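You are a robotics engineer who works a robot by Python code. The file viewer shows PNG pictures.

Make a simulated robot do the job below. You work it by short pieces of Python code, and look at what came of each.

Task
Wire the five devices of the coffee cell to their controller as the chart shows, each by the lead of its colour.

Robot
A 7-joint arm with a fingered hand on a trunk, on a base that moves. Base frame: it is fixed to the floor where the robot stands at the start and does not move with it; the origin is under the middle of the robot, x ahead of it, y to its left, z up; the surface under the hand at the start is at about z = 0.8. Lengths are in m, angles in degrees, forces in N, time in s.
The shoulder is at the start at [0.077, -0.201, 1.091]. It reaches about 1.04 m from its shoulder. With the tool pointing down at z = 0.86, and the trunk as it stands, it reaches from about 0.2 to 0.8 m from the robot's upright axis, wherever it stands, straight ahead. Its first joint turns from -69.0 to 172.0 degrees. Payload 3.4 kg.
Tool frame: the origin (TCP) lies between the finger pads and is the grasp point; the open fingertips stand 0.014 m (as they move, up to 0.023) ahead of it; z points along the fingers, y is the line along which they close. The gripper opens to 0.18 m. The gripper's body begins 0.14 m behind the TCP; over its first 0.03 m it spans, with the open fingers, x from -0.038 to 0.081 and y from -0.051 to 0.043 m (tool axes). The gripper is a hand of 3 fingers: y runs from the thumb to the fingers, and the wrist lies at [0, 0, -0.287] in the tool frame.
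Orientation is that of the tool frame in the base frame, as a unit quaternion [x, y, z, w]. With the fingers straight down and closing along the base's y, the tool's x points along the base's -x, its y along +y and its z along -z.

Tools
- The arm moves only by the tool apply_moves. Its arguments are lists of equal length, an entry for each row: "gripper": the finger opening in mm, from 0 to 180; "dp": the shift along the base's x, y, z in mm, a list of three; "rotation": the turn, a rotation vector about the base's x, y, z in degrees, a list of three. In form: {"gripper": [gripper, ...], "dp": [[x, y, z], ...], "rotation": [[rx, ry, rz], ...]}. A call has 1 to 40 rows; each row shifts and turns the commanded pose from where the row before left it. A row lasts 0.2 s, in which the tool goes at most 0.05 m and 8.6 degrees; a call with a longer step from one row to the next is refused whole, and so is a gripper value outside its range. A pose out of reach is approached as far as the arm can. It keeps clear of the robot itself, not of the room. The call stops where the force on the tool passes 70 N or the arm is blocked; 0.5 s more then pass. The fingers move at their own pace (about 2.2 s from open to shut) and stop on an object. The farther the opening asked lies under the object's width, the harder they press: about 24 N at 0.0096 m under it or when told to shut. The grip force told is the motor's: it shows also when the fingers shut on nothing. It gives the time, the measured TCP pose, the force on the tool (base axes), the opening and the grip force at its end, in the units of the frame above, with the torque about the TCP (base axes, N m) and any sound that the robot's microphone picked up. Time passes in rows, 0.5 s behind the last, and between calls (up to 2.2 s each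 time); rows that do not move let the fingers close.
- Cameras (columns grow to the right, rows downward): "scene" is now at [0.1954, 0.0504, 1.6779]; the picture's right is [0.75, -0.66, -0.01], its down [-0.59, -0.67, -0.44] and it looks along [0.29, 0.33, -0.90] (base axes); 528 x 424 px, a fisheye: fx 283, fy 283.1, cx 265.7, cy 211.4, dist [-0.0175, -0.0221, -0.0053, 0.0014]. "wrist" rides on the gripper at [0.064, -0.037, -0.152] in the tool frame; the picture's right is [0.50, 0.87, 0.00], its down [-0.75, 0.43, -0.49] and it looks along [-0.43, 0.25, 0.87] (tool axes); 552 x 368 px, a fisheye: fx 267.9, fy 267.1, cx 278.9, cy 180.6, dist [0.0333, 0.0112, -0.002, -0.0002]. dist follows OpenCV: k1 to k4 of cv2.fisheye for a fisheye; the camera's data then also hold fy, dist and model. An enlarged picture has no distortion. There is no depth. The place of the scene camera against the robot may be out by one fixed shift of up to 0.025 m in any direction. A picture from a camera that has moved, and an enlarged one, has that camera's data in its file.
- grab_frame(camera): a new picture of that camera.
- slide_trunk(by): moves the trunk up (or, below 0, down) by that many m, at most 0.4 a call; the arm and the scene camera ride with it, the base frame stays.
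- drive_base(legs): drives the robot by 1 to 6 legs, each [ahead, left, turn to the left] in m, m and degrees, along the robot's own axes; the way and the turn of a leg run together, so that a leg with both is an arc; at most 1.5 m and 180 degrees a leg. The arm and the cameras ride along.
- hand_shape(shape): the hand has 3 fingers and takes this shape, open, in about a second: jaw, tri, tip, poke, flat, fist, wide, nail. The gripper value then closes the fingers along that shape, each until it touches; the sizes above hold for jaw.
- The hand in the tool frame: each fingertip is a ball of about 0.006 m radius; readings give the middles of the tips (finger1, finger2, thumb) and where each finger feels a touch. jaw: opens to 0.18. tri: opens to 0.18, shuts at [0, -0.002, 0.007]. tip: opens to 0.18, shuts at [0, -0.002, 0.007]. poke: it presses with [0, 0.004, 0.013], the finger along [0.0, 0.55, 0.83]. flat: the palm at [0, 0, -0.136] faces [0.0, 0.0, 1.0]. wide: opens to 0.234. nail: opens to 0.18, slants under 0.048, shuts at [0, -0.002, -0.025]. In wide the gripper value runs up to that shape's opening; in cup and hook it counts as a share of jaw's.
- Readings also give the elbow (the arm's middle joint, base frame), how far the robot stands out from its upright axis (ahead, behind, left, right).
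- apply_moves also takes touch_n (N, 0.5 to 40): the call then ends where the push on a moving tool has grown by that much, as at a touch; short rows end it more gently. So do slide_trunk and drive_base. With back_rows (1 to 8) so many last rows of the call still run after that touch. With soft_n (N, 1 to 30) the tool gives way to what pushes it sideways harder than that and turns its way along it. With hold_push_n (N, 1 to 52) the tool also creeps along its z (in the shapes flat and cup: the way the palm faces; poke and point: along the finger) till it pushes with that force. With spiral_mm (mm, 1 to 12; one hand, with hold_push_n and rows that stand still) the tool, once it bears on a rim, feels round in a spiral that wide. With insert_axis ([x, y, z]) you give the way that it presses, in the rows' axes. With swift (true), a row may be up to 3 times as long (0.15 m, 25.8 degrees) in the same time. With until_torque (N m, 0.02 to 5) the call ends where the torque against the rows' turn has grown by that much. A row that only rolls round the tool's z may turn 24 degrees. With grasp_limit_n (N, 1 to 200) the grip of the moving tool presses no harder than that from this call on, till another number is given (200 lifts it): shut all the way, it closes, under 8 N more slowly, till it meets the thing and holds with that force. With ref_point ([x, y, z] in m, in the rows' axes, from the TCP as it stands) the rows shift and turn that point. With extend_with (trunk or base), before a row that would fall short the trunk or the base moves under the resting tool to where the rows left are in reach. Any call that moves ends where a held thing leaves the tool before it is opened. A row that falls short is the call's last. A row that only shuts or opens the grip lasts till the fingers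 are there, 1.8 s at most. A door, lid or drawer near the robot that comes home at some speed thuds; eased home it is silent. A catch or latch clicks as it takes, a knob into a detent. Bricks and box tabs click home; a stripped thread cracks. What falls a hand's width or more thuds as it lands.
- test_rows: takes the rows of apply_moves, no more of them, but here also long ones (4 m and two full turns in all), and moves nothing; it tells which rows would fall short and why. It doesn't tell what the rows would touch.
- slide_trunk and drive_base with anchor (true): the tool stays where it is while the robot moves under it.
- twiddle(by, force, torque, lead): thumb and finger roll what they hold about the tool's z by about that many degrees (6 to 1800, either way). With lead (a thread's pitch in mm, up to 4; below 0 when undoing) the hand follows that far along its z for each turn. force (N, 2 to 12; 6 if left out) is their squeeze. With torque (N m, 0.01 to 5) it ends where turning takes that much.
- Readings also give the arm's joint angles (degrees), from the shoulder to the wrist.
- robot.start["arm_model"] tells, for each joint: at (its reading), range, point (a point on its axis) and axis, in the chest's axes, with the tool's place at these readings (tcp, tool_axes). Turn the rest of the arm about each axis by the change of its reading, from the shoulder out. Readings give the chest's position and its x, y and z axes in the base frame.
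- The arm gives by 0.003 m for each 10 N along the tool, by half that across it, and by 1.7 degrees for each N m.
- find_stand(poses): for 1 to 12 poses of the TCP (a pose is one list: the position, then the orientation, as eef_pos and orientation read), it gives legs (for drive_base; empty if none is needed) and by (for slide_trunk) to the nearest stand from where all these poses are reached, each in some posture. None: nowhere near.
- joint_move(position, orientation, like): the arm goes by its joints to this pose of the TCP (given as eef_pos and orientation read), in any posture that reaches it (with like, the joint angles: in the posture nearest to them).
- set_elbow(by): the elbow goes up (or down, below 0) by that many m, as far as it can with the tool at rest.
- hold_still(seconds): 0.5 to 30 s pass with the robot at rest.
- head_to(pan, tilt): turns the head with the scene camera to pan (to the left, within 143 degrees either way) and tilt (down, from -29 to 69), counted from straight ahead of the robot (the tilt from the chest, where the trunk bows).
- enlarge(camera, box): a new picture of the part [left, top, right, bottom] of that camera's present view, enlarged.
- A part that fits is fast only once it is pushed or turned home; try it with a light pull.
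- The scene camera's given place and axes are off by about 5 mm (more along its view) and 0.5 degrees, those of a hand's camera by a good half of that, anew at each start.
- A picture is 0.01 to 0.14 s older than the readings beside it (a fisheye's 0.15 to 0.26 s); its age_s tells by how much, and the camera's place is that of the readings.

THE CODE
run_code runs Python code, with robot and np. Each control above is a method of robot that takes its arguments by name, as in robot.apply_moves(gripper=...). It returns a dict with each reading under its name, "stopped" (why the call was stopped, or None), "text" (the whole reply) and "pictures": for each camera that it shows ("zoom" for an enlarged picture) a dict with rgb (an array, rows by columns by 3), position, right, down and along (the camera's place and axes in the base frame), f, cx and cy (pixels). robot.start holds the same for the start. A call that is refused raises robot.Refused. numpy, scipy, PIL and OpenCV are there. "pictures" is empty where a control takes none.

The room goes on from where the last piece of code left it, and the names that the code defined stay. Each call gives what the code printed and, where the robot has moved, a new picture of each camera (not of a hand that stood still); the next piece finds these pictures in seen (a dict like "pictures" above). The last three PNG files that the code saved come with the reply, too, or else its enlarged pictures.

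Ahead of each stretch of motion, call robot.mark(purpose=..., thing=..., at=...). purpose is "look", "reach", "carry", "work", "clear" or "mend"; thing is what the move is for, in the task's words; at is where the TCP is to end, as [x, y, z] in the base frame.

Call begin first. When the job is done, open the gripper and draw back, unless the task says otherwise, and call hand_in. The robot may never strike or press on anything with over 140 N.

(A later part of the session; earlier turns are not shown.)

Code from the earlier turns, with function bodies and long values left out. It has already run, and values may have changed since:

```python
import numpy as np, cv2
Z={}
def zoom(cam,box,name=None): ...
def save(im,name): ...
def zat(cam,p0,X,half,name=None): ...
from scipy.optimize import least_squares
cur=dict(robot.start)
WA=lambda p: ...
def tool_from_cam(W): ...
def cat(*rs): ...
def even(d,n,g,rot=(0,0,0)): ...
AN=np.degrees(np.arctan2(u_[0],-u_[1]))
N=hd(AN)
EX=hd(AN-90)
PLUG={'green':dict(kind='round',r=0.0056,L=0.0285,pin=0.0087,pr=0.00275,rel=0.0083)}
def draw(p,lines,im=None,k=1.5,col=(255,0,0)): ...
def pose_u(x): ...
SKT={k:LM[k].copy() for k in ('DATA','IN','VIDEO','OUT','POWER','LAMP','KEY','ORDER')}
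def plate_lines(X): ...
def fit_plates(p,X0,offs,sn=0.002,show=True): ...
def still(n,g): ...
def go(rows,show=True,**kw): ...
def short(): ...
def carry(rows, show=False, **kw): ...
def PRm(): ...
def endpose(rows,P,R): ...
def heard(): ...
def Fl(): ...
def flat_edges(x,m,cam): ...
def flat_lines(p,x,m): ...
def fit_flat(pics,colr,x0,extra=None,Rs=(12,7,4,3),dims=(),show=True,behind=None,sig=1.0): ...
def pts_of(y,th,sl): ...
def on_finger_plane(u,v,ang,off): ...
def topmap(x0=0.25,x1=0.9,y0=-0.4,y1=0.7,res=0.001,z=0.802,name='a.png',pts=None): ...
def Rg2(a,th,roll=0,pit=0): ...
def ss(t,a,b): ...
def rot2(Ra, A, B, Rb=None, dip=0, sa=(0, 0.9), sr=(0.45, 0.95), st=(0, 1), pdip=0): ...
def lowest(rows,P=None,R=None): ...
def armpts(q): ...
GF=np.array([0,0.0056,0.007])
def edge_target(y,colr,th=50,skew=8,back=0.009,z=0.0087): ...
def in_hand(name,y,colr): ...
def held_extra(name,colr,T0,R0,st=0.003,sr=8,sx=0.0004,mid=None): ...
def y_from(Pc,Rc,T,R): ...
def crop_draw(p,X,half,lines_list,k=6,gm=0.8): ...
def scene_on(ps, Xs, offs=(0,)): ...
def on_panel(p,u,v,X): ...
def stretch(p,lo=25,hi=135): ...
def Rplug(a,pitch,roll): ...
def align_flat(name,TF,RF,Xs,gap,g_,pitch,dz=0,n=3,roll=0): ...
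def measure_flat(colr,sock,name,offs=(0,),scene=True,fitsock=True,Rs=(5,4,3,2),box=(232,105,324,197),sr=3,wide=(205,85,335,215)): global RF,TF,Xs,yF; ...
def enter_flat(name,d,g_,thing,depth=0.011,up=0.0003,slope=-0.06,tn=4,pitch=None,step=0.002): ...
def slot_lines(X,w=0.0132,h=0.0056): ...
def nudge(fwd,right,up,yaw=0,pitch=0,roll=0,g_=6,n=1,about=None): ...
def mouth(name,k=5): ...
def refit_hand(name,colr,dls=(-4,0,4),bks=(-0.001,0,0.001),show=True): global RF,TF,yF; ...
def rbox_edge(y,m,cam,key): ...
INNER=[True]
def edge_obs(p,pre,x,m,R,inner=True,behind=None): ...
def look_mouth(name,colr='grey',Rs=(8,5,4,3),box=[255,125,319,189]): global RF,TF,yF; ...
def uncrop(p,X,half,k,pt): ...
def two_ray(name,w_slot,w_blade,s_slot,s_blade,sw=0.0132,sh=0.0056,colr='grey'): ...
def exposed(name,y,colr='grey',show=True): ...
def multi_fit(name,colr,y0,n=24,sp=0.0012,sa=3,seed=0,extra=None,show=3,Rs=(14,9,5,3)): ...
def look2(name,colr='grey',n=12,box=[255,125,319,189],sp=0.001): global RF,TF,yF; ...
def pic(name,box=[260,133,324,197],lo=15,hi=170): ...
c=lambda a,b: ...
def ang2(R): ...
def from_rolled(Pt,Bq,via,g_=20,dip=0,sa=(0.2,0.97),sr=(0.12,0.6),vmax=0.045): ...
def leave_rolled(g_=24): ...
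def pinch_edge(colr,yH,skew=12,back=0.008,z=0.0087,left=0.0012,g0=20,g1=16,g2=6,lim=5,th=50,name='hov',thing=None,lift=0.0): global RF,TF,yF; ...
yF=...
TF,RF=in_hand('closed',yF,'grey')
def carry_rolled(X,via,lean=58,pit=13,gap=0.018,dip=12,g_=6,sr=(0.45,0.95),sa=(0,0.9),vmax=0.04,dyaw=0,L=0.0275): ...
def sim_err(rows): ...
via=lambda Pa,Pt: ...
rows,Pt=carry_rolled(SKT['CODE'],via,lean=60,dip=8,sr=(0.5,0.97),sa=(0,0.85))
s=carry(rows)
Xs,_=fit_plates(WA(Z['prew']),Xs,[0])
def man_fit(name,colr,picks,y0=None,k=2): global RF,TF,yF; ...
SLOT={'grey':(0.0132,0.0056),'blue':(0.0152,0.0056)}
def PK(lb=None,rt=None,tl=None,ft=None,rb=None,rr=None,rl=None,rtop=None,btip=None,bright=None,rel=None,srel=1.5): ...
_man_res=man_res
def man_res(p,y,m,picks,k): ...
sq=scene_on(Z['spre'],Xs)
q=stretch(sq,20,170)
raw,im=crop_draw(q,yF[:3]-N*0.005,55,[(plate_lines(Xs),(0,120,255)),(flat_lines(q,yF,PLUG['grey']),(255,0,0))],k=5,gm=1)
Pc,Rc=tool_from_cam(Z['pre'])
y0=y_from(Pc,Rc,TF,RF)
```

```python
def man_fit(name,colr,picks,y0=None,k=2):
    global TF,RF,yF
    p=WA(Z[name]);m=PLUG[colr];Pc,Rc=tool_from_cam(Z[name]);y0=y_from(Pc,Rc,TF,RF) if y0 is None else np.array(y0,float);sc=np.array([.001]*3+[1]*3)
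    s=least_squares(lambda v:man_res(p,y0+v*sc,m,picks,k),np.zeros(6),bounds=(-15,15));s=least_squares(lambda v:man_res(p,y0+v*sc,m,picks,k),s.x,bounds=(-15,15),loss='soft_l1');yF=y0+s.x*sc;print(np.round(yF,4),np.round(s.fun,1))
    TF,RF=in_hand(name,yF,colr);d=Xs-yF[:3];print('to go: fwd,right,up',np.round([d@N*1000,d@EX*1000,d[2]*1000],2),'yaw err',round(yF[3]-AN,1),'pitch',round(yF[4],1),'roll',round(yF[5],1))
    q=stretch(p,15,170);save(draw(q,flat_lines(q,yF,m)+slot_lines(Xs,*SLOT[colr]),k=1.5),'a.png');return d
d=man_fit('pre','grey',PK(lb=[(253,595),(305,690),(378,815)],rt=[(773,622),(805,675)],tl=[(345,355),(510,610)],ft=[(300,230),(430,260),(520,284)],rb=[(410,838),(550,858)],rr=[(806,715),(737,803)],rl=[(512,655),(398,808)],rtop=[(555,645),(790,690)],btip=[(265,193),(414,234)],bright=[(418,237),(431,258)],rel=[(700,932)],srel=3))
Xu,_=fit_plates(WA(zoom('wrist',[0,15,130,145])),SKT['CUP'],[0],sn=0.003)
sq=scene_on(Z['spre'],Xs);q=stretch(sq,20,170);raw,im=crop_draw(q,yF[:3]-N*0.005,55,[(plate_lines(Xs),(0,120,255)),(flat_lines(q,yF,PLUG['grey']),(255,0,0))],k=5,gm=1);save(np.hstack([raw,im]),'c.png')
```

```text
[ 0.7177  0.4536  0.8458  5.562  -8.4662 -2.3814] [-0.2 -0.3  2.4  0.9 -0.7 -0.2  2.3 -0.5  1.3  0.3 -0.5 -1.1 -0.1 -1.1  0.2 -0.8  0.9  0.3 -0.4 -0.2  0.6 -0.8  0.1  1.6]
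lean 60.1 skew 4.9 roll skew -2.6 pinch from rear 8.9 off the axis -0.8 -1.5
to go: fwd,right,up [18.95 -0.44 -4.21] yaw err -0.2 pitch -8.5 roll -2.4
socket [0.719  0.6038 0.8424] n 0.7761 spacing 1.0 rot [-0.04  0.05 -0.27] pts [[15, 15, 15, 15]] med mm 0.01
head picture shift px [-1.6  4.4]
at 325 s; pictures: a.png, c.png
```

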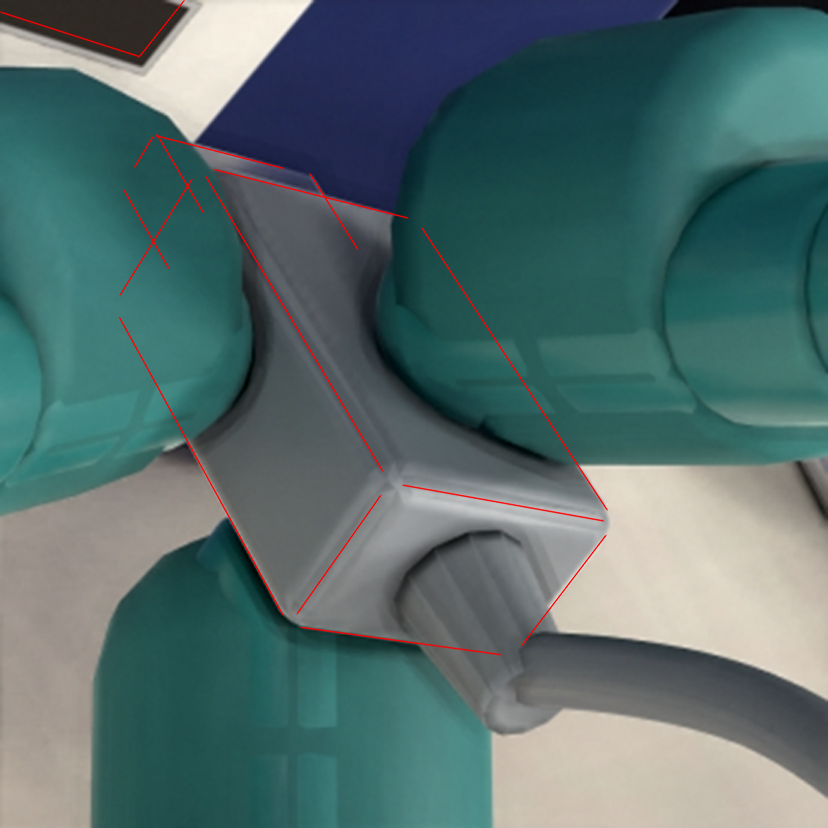

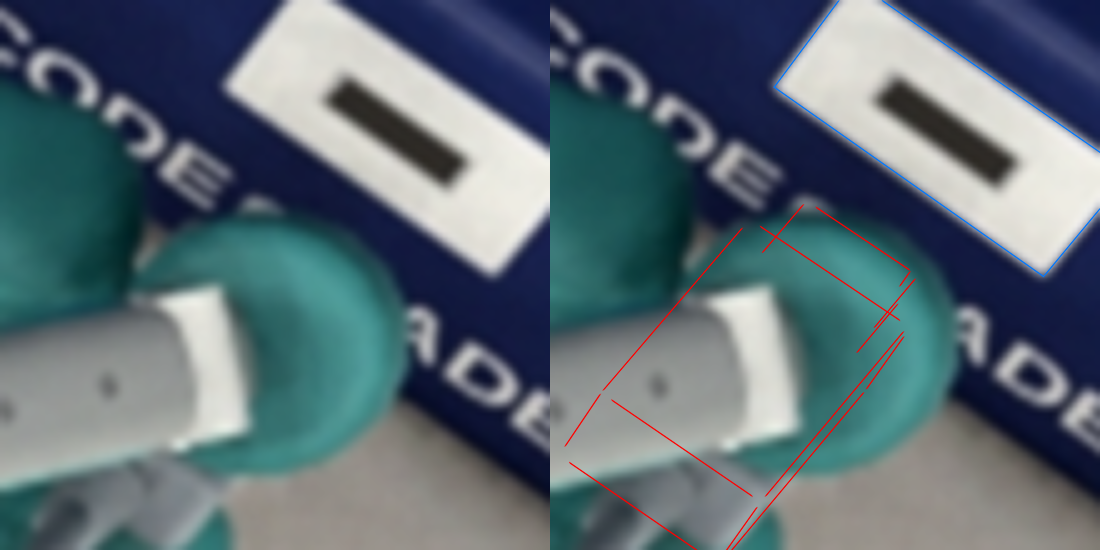

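```python
SKT['CUP']=Xu.copy();SKT['CODE']=Xs.copy()
wr=yF[:3]-WA(Z['pre'])['position'];wr/=np.linalg.norm(wr)
def align_flat(name,Xt,g_,pitch=None,n=3,roll=0.3,yaw=0.4):
    Pc,Rc=tool_from_cam(Z[name]);Ri=Rplug(AN+yaw,yF[4] if pitch is None else pitch,roll)*RF.inv();Pt=Xt-Ri.apply(TF)
    rv=np.degrees((Ri*Rc.inv()).as_rotvec());n=max(n,int(np.ceil(np.linalg.norm(rv)/5)));print('align shift',np.round((Pt-Pc)*1000,1),'turn',np.round(rv,1))
    return even(Pt-Pc,n,g_,rv),Pt
rows,Pt=align_flat('pre',Xs-N*0.0025+[0,0,0.0003]-wr*0.0008,6,n=2);rows=cat(rows,still(1,6));print(np.round(lowest(rows)[-1].min()*1000,1))
robot.mark(purpose="carry",thing="second grey plug to the CODE READER",at=list(Pt))
go(rows,False);short()
def mouth_fit(name,colr,box=[256,123,320,187],Rs=(6,4,3),sz=1):
    global TF,RF,yF
    Z[name]=zoom('wrist',box);p=WA(Z[name]);Pc,Rc=tool_from_cam(Z[name]);INNER[0]=False
    yF,ims,sc=fit_flat([p],colr,y_from(Pc,Rc,TF,RF),held_extra(name,colr,TF,RF,st=0.0007,sx=0.004,sr=2),Rs=Rs);TF,RF=in_hand(name,yF,colr)
    q=stretch(p,15,190);save(draw(q,flat_lines(q,yF,PLUG[colr]),k=1.5),'a.png')
    save(crop_draw(q,yF[:3]+EX*0.003-N*0.002,70,[],k=6,gm=1)[0],'b.png')
    p0=robot.grab_frame(camera='scene')['pictures']['scene'];Z['s'+name]=zat('scene',p0,Xs-N*0.02,30);q=stretch(scene_on(Z['s'+name],Xs),20,190)
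    raw,im=crop_draw(q,yF[:3]-N*0.014,52,[(plate_lines(Xs),(0,120,255)),(flat_lines(q,yF,PLUG[colr]),(255,0,0))],k=5.5,gm=1);save(np.hstack([raw,im]),'c.png')
    d=Xs-yF[:3];print('to go: fwd,right,up',np.round([d@N*1000,d@EX*1000,d[2]*1000],2))
mouth_fit('pre2','grey')
```

```text
align shift [15.8  2.2 -3.2] turn [2.6 0.3 0.2]
6.7
 t 326.4 P [0.7033, 0.4609, 0.8456] F [0.2, -0.4, -1.4] open 0.0135 grip 3.2 tips [[10.9, 6.2, 7.2], [-10.0, 5.0, 7.2], [0.0, -9.4, 5.1]] ['touch: [[0.0063, 0.0057, 0.0071], [-0.0055, 0.0045, 0.0057], [0.0003, -0.0062, 0.0091]]'] 
flat fit [ 0.734   0.457   0.8414  6.8802 -8.4611  1.0227] 
 sd [0.0002 0.0002 0.0001 0.3466 0.1624 0.3211] n [76] score 62 extra [-0.3 -0.7 -0.4  0.2  0.   0.2]
lean 59.7 skew 4.7 roll skew -2.0 pinch from rear 8.6 off the axis -0.5 -1.4
head picture shift px [-1.3  4.5]
to go: fwd,right,up [2.39 1.31 0.15]
at 326 s; pictures: scene, wrist, a.png, b.png, c.png
```

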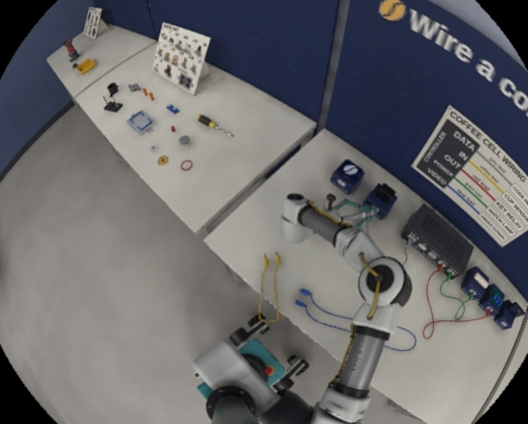

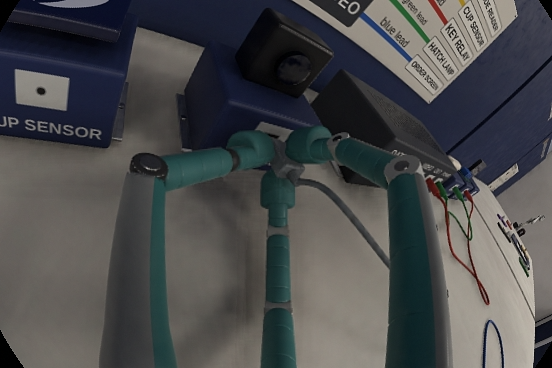

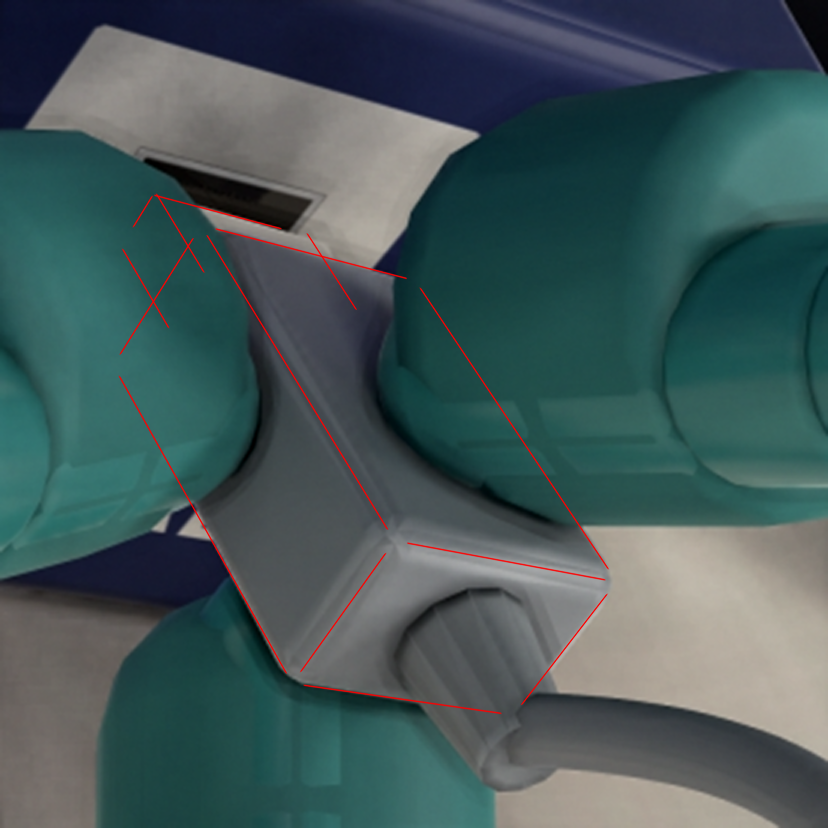

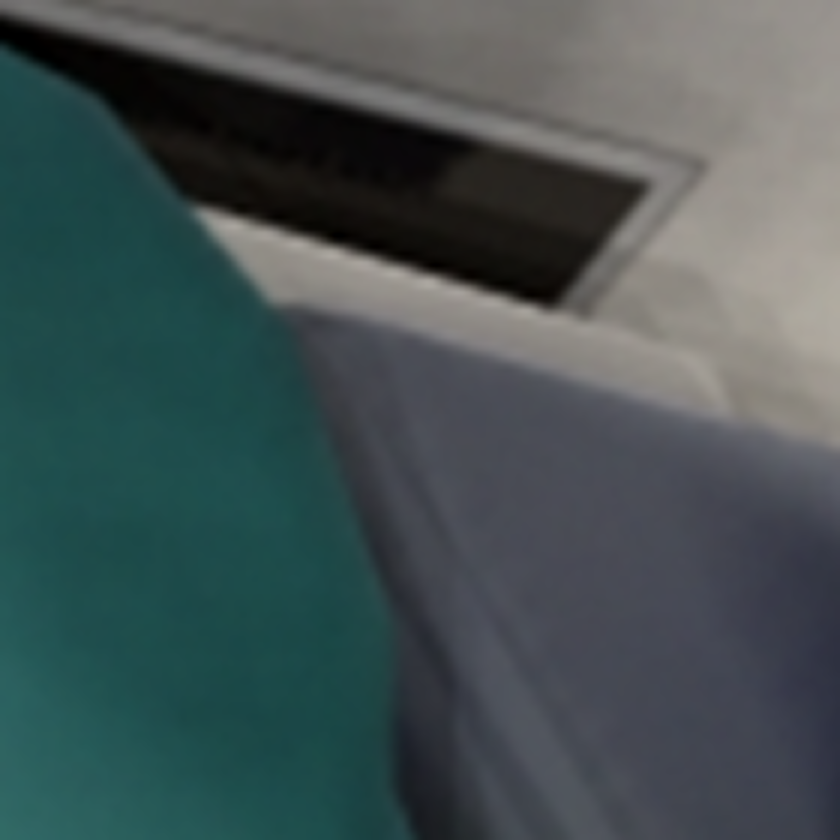

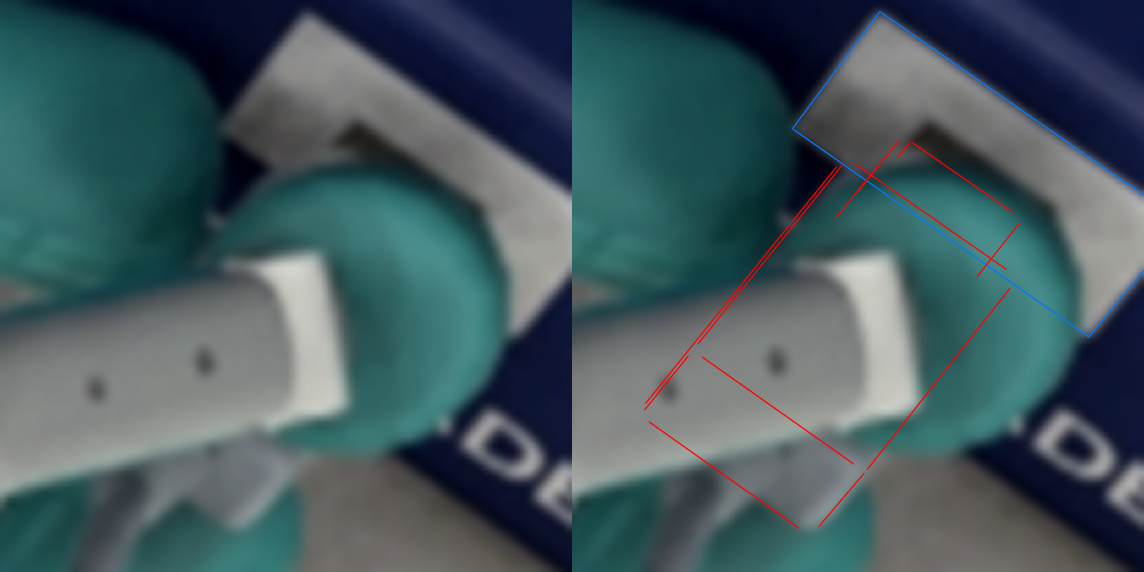

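```python
def wrist_corner(name,w_slot,w_blade,colr,r_scene=None):
    m=PLUG[colr];pw=WA(Z[name]);cw=yF[:3]+EX*0.003-N*0.002
    cs=np.array(on_panel(pw,*uncrop(pw,cw,70,6,w_slot),Xs));a=np.array(on_panel(pw,*uncrop(pw,cw,70,6,w_blade),Xs))-cs;rw=Xs-pw['position'];kx,kz=rw@EX/(rw@N),rw[2]/(rw@N)
    print('slot corner seen at',cs,'blade corner rel.',np.round(a,2),'parallax',round(kx,2),round(kz,2))
    for g_ in (2,2.5,3,3.5,4,4.5): print(' gap of the top edge',g_,'-> too far right by %.2f, top edge below the slot top %.2f'%(a[0]+0.4-kx*g_,-(a[1]-kz*g_)))
wrist_corner('pre2',(650,183),(693,352),'grey')
```

```text
slot corner seen at [6.29 2.17] blade corner rel. [ 3.03 -3.03] parallax 0.87 -0.77
 gap of the top edge 2 -> too far right by 1.68, top edge below the slot top 1.49
 gap of the top edge 2.5 -> too far right by 1.25, top edge below the slot top 1.11
 gap of the top edge 3 -> too far right by 0.81, top edge below the slot top 0.72
 gap of the top edge 3.5 -> too far right by 0.37, top edge below the slot top 0.34
 gap of the top edge 4 -> too far right by -0.06, top edge below the slot top -0.05
 gap of the top edge 4.5 -> too far right by -0.50, top edge below the slot top -0.43
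at 326 s; pictures: none, as the robot has not moved
```

```python
Pa=PRm()[0]
rows=cat(even(N*0.002+EX*0.00055+[0,0,-0.0006],1,6),even(N*0.010+[0,0,-0.001],5,6))
robot.mark(purpose="work",thing="second grey plug into the CODE READER",at=list(Pa+N*0.007))
go(rows,False,touch_n=3.5);short();d_=PRm()[0]-Pa;print('moved',np.round([d_@N*1000,d_@EX*1000,d_[2]*1000],1),heard())
mouth_fit('in1','grey',Rs=(10,7,4,3));exposed('in1',yF)
```

```text
t 328.0 P [0.7096, 0.4601, 0.845] F [0.3, 0.1, 0.5] open 0.0128 grip 4.4 tips [[9.8, 6.1, 6.9], [-9.9, 6.3, 6.3], [-0.4, -9.3, 5.7]] ['touch: [[0.0061, 0.0049, 0.0068], [-0.0054, 0.0069, 0.0074], [0.0005, -0.0048, 0.0082]]'] stopped in row 6: the force on the tool changed by as much as was asked; the commanded pose now lies on the row's line, as far along as the tool got
moved [ 6.5  2.  -1. ] []
flat fit [  0.7414   0.4559   0.8395   8.8701 -10.2476   2.4959] 
 sd [0.0003 0.0002 0.0002 0.3347 0.223  0.3555] n [59] score 42 extra [-0.4 -0.4 -0.6  0.4  0.5  0.9]
lean 57.9 skew 2.8 roll skew -0.9 pinch from rear 8.2 off the axis -0.2 -1.7
head picture shift px [-0.8  4.4]
to go: fwd,right,up [-4.87 -0.6   2.11]
in1 blade top seen up to [10.5  5.4  5.3  5.3] pitch -10.2
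at 328 s; pictures: scene, wrist, a.png, b.png, c.png
```

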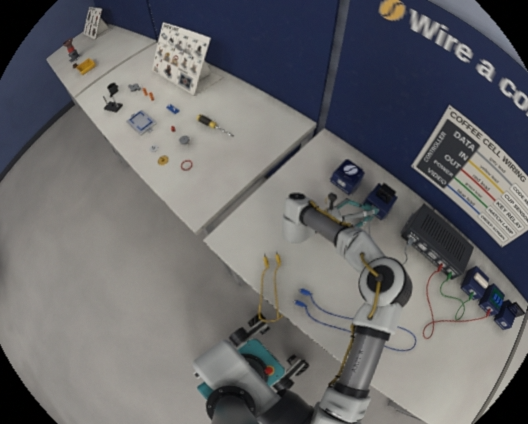

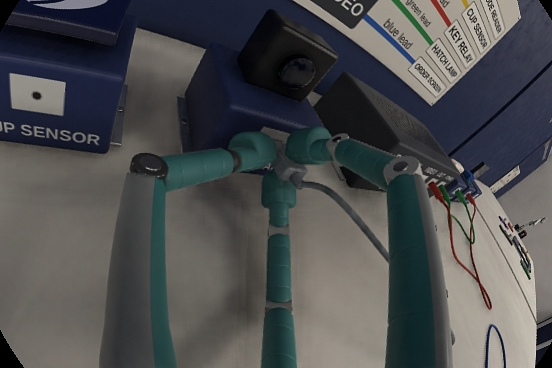

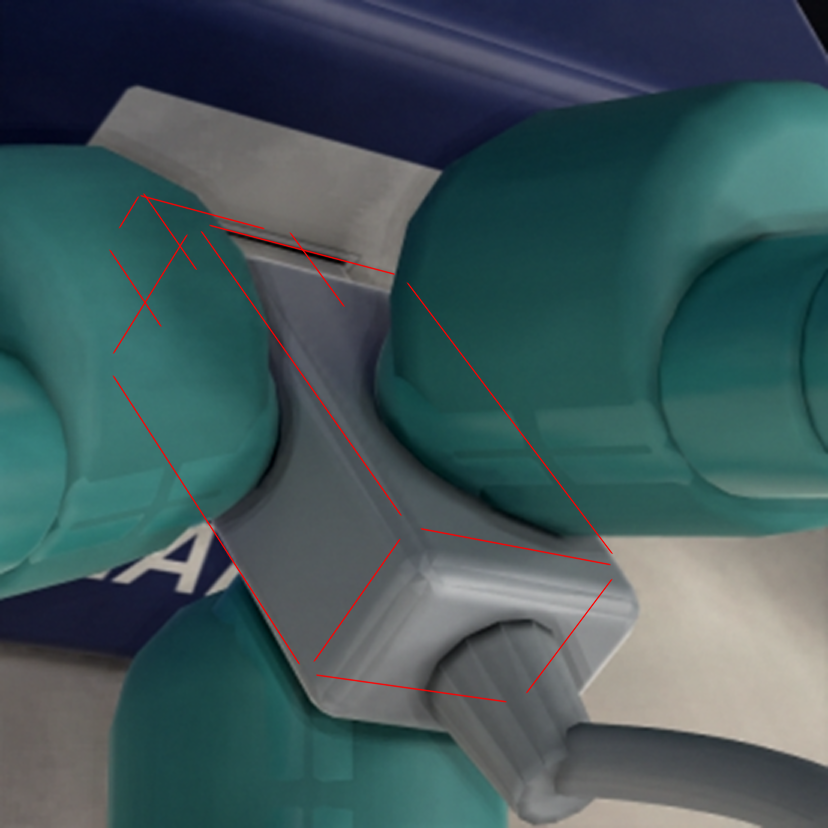

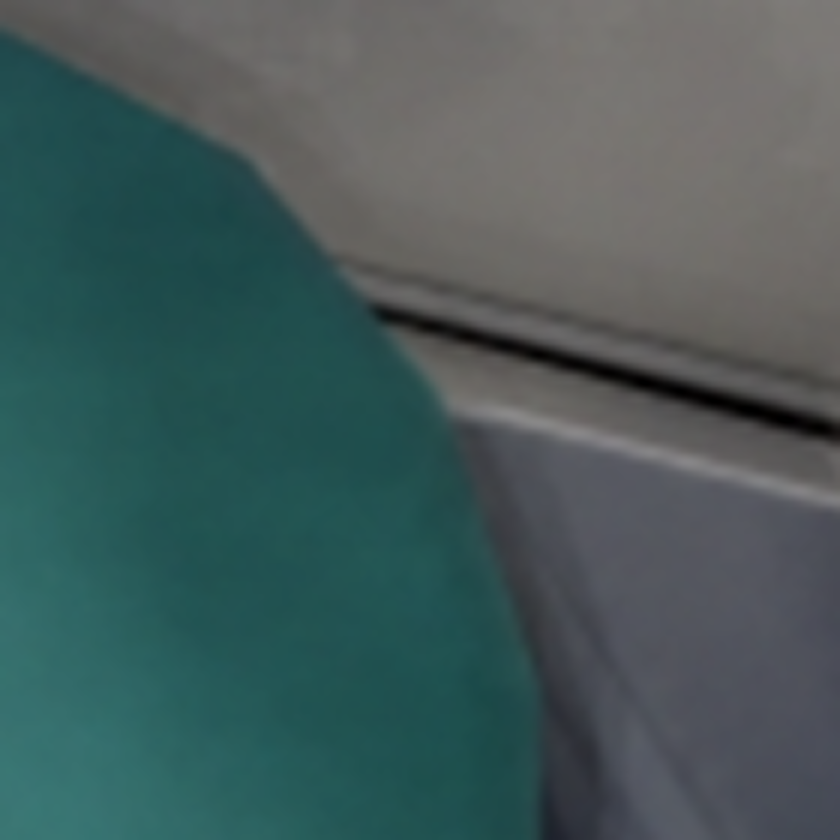

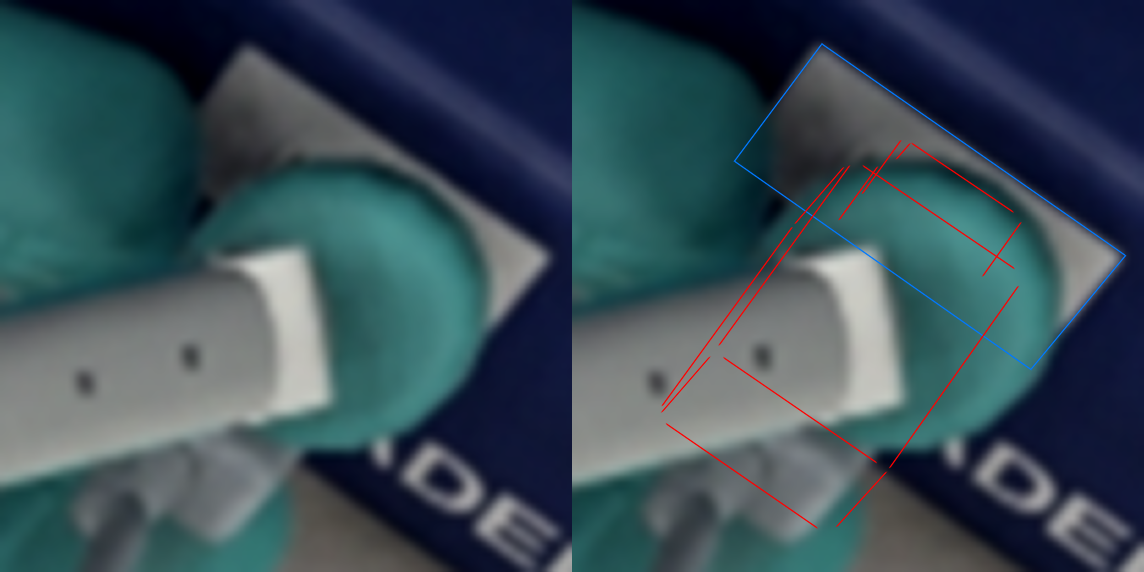

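```python
d=man_fit('in1','grey',PK(lb=[(215,525),(262,612),(315,703)],rt=[(593,535),(633,592)],tl=[(290,345),(415,560)],ft=[(255,258),(320,275),(388,292)],rb=[(340,717),(450,731)],rr=[(633,627),(583,690)],rl=[(415,592),(325,698)],rtop=[(445,580),(625,612)],rel=[(555,790)],srel=4),k=1.5)
exposed('in1',yF);print(ang2(PRm()[1]),np.round(lowest(still(1,6))[-1].min()*1000,1))
```

```text
[ 0.7394  0.4537  0.8403  7.0663 -7.9679  1.0412] [ 0.  -1.3  0.6 -0.5  1.3  1.2 -0.5  0.2 -0.3 -0.1 -0.   0.7 -0.   0.2  0.8 -1.7 -0.7 -0.8  0.9 -0.6]
lean 59.5 skew 5.2 roll skew -1.9 pinch from rear 10.5 off the axis 0.8 -1.1
to go: fwd,right,up [-2.65 -2.51  1.3 ] yaw err 1.3 pitch -8.0 roll 1.0
in1 blade top seen up to [6.95 7.   7.1  7.15] pitch -8.0
(np.float64(5.779127148491602), np.float64(61.042870906919624), np.float64(-87.33391932169062), np.float64(13.197187534773267)) 4.7
at 328 s; pictures: a.png
```

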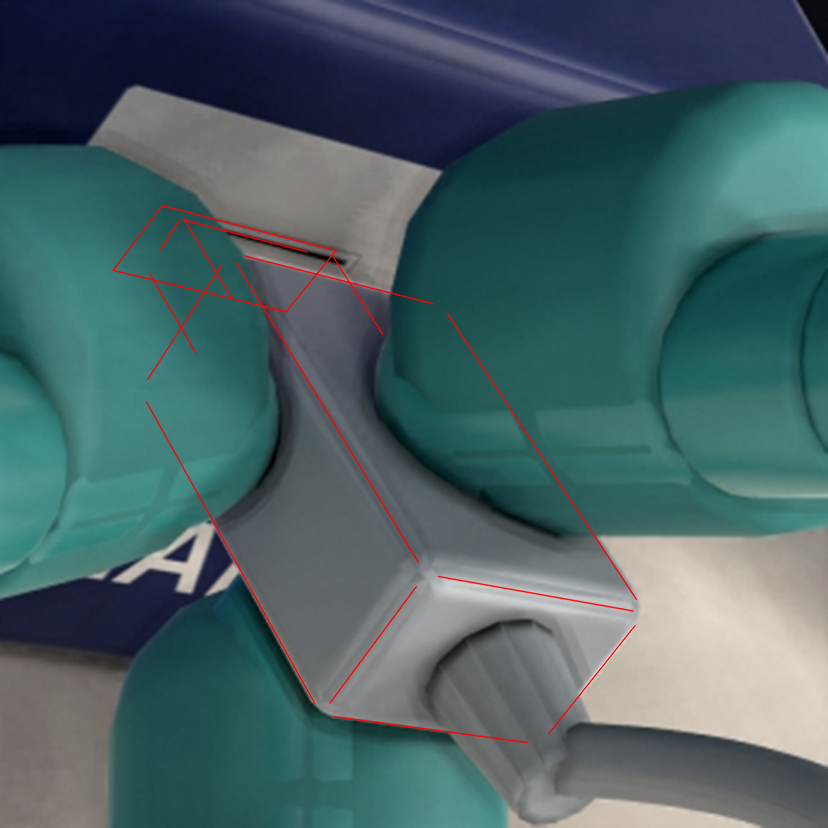

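```python
def step(rows,thing,lim=15,mk=True):
    Pa=PRm()[0]
    if mk: robot.mark(purpose="work",thing=thing,at=list(endpose(rows,*PRm())[0]))
    go(rows,False,grasp_limit_n=lim);short();d_=PRm()[0]-Pa;print('moved',np.round([d_@N*1000,d_@EX*1000,d_[2]*1000],1),'F fwd,right,up',np.round(Fl(),1),heard())
th_="second grey plug into the CODE READER"
step(cat(nudge(3,-1.2,-0.7),nudge(2.5,-1.0,-1.5,pitch=-0.4,about=GF),nudge(1.5,-0.6,-1.8,pitch=-0.4,about=GF),still(2,6)),th_)
pic('in2',box=[258,131,322,195])
```

```text
t 329.1 P [0.7118, 0.4628, 0.8434] F [-7.9, -0.2, 3.4] open 0.0128 grip 14.6 tips [[9.1, 5.3, 5.4], [-9.1, 4.7, 6.5], [-0.3, -5.2, 3.7]] ['mean force: [-7.68, -0.67, 3.25]', 'touch: [[0.0066, 0.0065, 0.008], [-0.0062, 0.005, 0.0057], [0.0004, -0.0017, 0.0057]]'] 
moved [ 2.3 -2.8 -1.1] F fwd,right,up [-7.7 -0.1  3.2] []
at 329 s; pictures: scene, wrist, a.png, c.png
```

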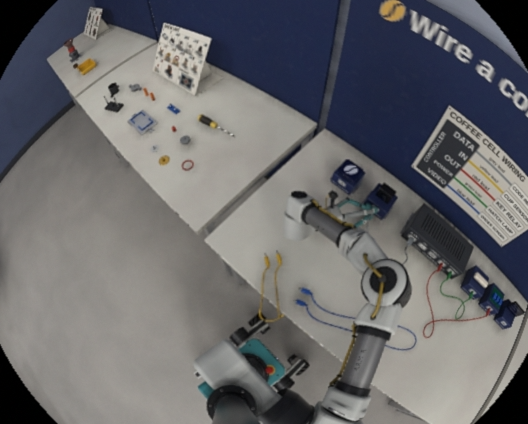

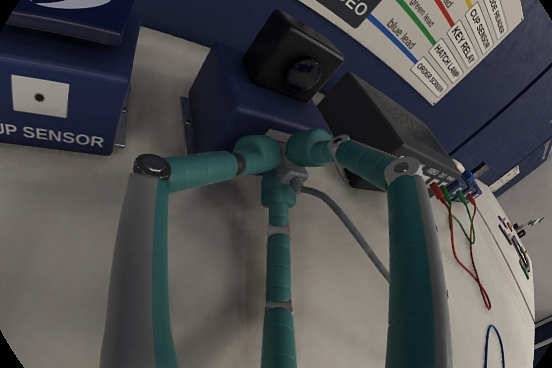

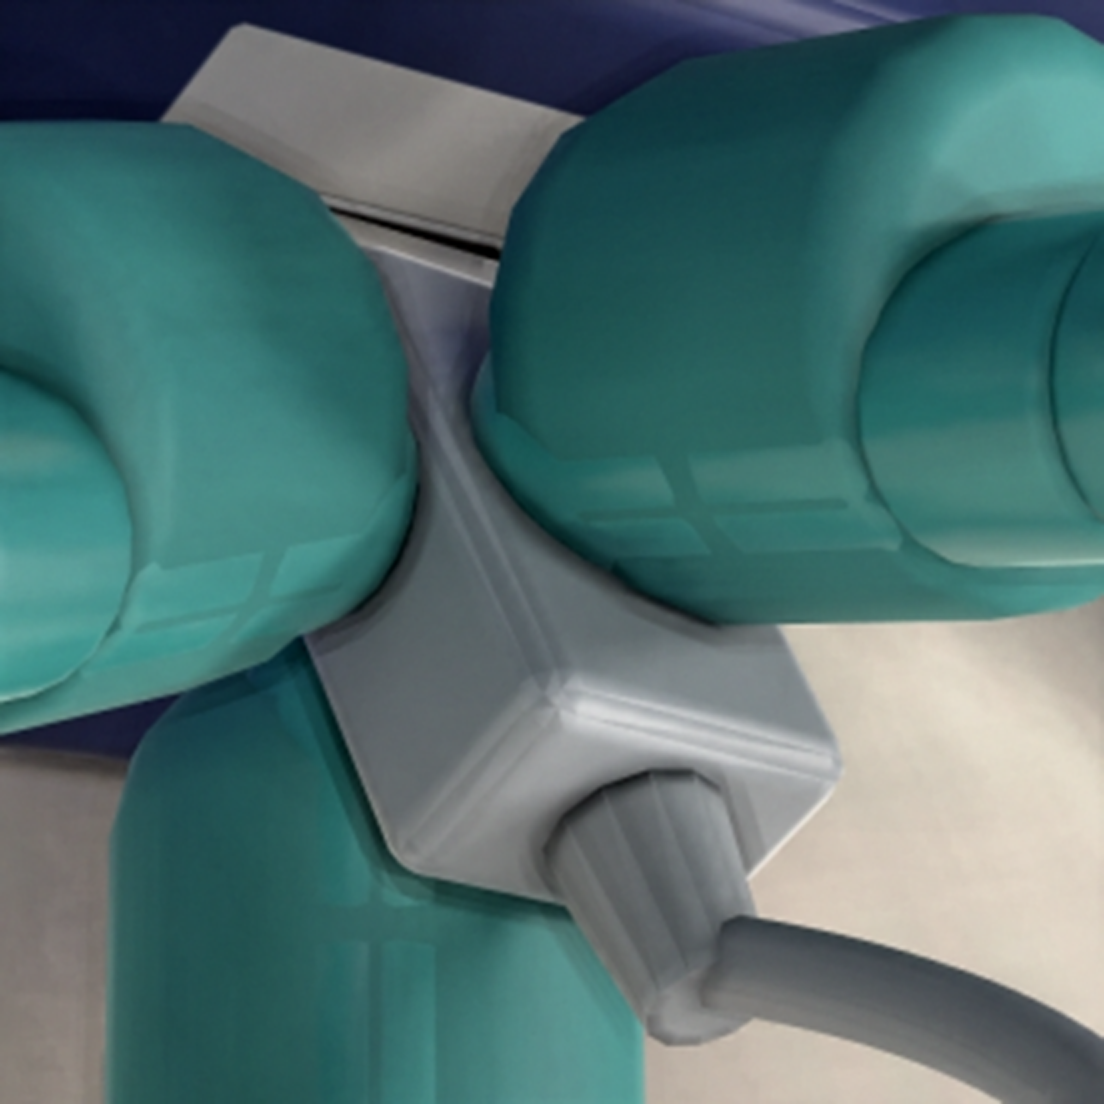

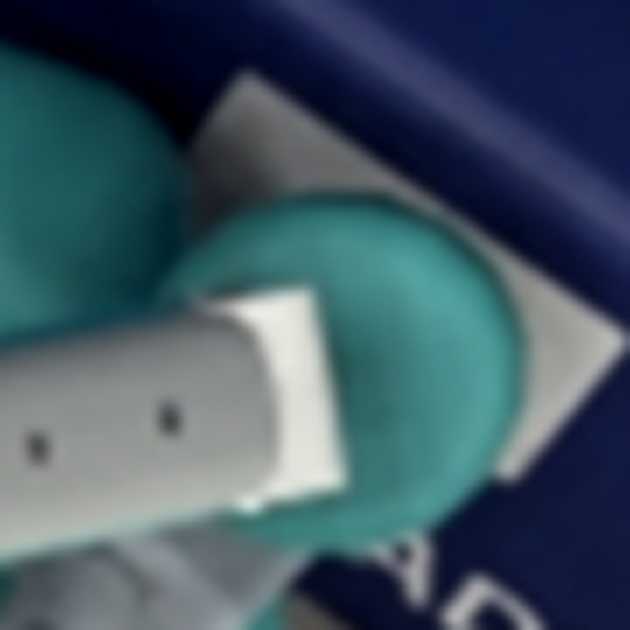

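```python
d=man_fit('in2','grey',PK(lb=[(304,638),(345,735),(393,850)],rt=[(782,628),(838,750)],tl=[(440,440),(545,665)],ft=[(380,252),(440,269),(490,285)],rb=[(425,876),(560,903)],rr=[(833,792),(752,874)],rl=[(543,715),(420,845)],rtop=[(585,705),(820,762)],rel=[(705,1010)],srel=4))
exposed('in2',yF);print(ang2(PRm()[1]),np.round(lowest(still(1,6))[-1].min()*1000,1))
```

```text
[ 0.7387  0.4545  0.8411  3.3436 -4.7441  2.3187] [-0.5 -0.1 -0.1  2.9 -1.1  0.9  1.3 -1.7  0.1  0.4 -0.1  0.5  0.7 -0.5  0.3 -0.8  0.3  0.5  0.8 -1.5]
lean 62.8 skew 9.2 roll skew 0.2 pinch from rear 13.0 off the axis 1.5 -0.9
to go: fwd,right,up [-2.1  -1.66  0.47] yaw err -2.4 pitch -4.7 roll 2.3
in2 blade top seen up to [6.6  6.8  6.9  6.95] pitch -4.7
(np.float64(5.779127148491602), np.float64(60.77060674606461), np.float64(-87.35338155182258), np.float64(13.894483949449494)) 4.6
at 329 s; pictures: a.png
```

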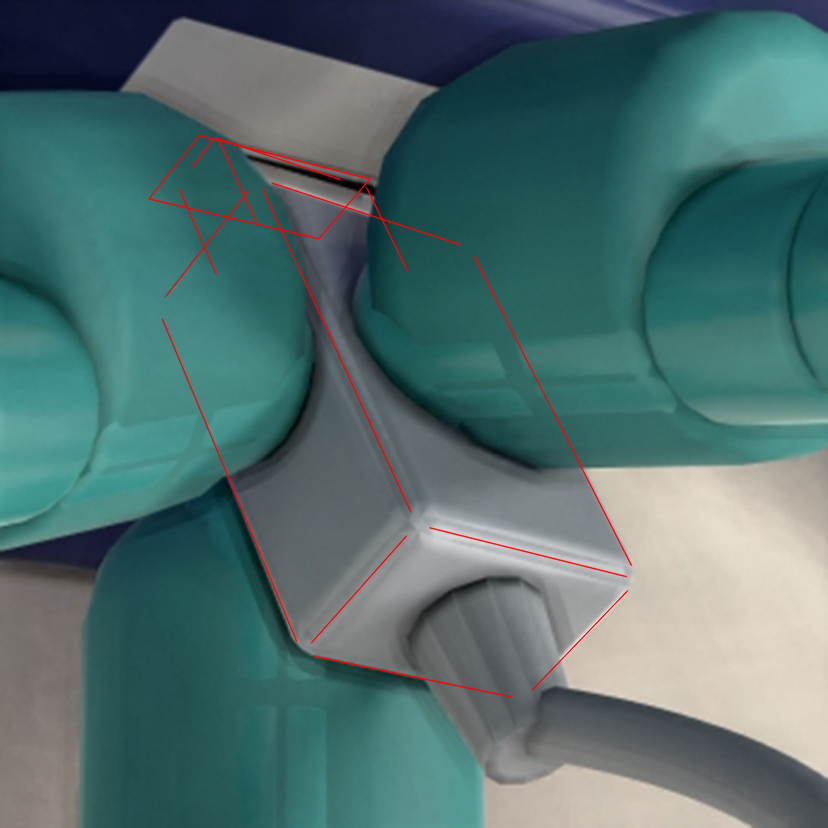

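```python
step(cat(nudge(2.8,0.4,-0.7,roll=-1.5),nudge(2.8,0,-0.5),still(2,6)),th_)
pic('in3',box=[258,131,322,195])
```

```text
t 330.5 P [0.7163, 0.4661, 0.8416] F [-11.1, 1.7, 3.3] open 0.0119 grip 14.8 tips [[8.4, 7.0, 6.1], [-8.5, 6.0, 5.4], [0.4, -4.6, 3.6]] ['mean force: [-11.14, 1.24, 3.9]', 'touch: [[0.0065, 0.0076, 0.0092], [-0.0056, 0.0066, 0.0064], [0.0004, 0.001, 0.0059]]'] 
moved [ 4.5 -2.6 -2. ] F fwd,right,up [-11.   -2.4   3.9] []
at 330 s; pictures: scene, wrist, a.png, c.png
```

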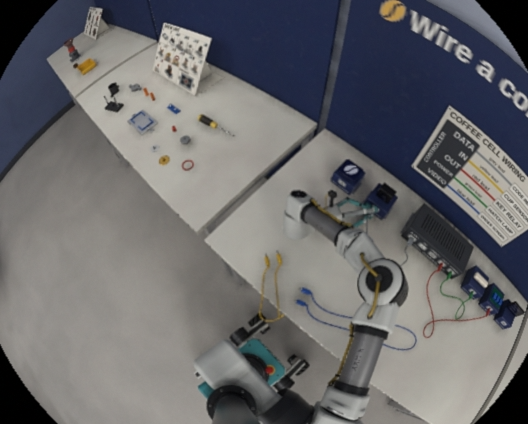

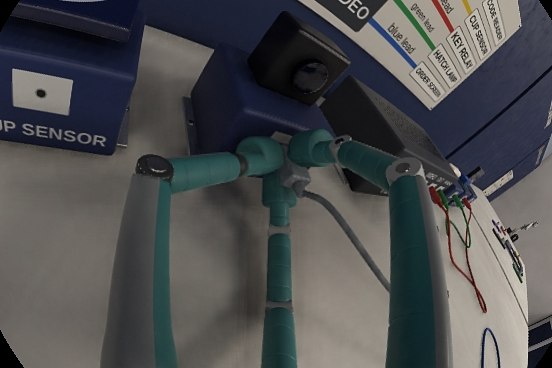

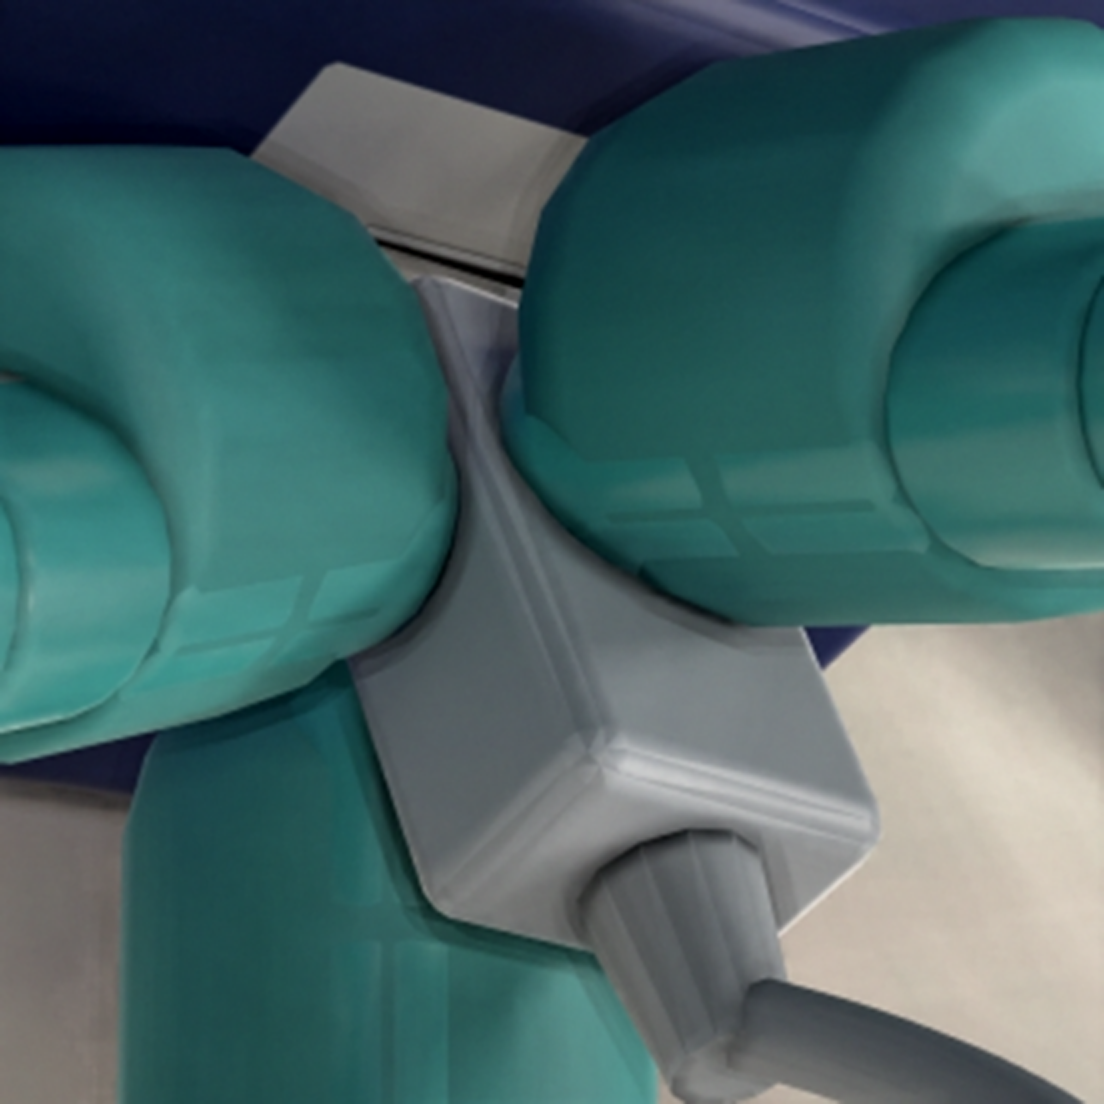

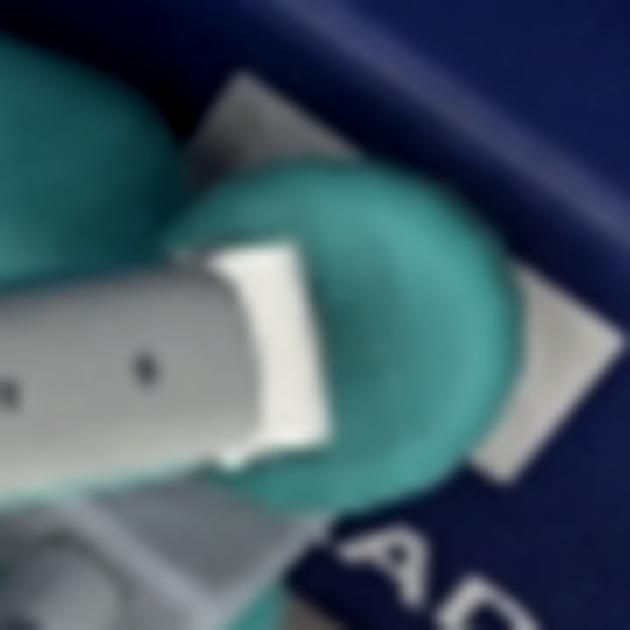

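```python
d=man_fit('in3','grey',PK(lb=[(350,662),(385,775),(426,897)],rt=[(804,629),(872,805)],tl=[(490,480),(588,720)],ft=[(440,281),(480,293),(517,305)],rb=[(455,919),(582,950)],rr=[(868,853),(782,934)],rl=[(585,772),(452,892)],rtop=[(628,763),(860,825)],rel=[(727,1072)],srel=5))
exposed('in3',yF);print(ang2(PRm()[1]),np.round(lowest(still(1,6))[-1].min()*1000,1),cur['moment'],cur['joint angles'])
```

```text
[ 0.741   0.4541  0.8406  1.0602 -1.0699  0.7203] [ 0.3 -0.8  0.2  1.2 -1.3 -0.   2.6 -1.4  0.1  0.8  0.3 -0.7 -1.   0.5  1.4 -0.2  0.8  1.   0.3 -1.1]
lean 64.8 skew 12.8 roll skew 0.7 pinch from rear 14.7 off the axis 3.7 -1.0
to go: fwd,right,up [-4.33 -2.28  0.94] yaw err -4.7 pitch -1.1 roll 0.7
in3 blade top seen up to [5.25 5.4  5.5  5.9 ] pitch -1.1
(np.float64(5.779127148491602), np.float64(60.21427736098684), np.float64(-88.88885746076244), np.float64(13.84211409923249)) 2.2 [-0.07, -0.07, -0.06] [107.4, -22.3, -121.3, 68.5, -139.7, 99.8, 26.2]
at 330 s; pictures: a.png
```

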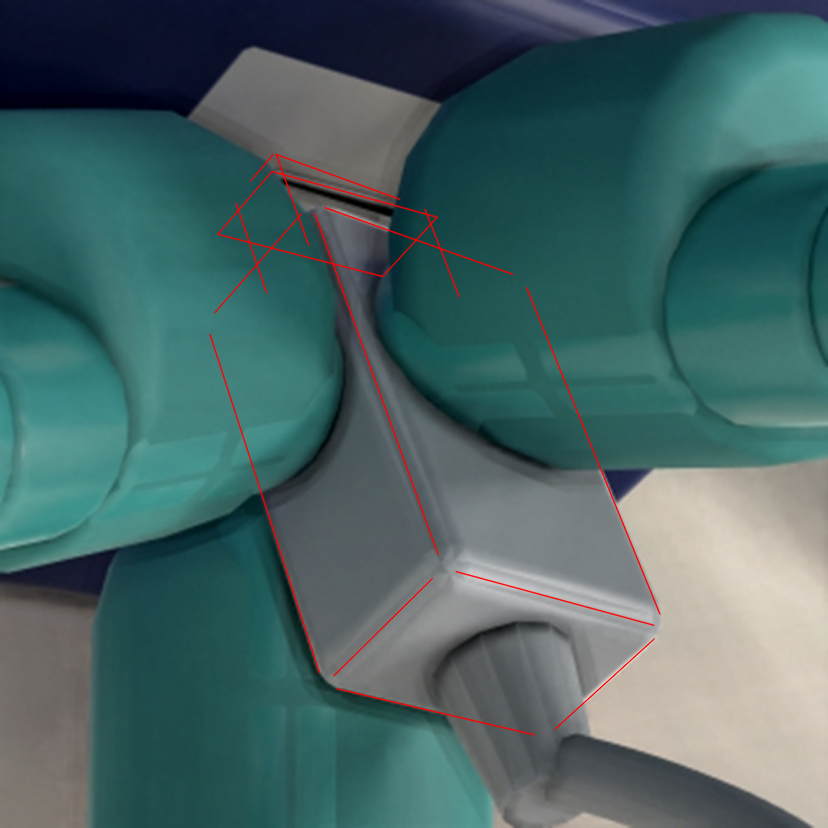

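```python
step(cat(nudge(0.7,2.0,0.3),nudge(2.8,0.6,0),still(2,6)),th_)
pic('in4',box=[258,131,322,195])
```

```text
t 331.6 P [0.7174, 0.4652, 0.8408] F [-15.2, 1.7, 4.6] open 0.013 grip 15.3 tips [[9.9, 7.4, 6.0], [-8.5, 6.4, 6.0], [0.5, -3.1, 2.8]] ['mean force: [-14.97, 1.64, 3.37]', 'touch: [[0.007, 0.0092, 0.0094], [-0.0053, 0.0076, 0.006], [0.0003, 0.0009, 0.0051]]'] 
moved [ 1.2  0.5 -0.3] F fwd,right,up [-14.7  -3.1   3.4] []
at 332 s; pictures: scene, wrist, a.png, c.png
```

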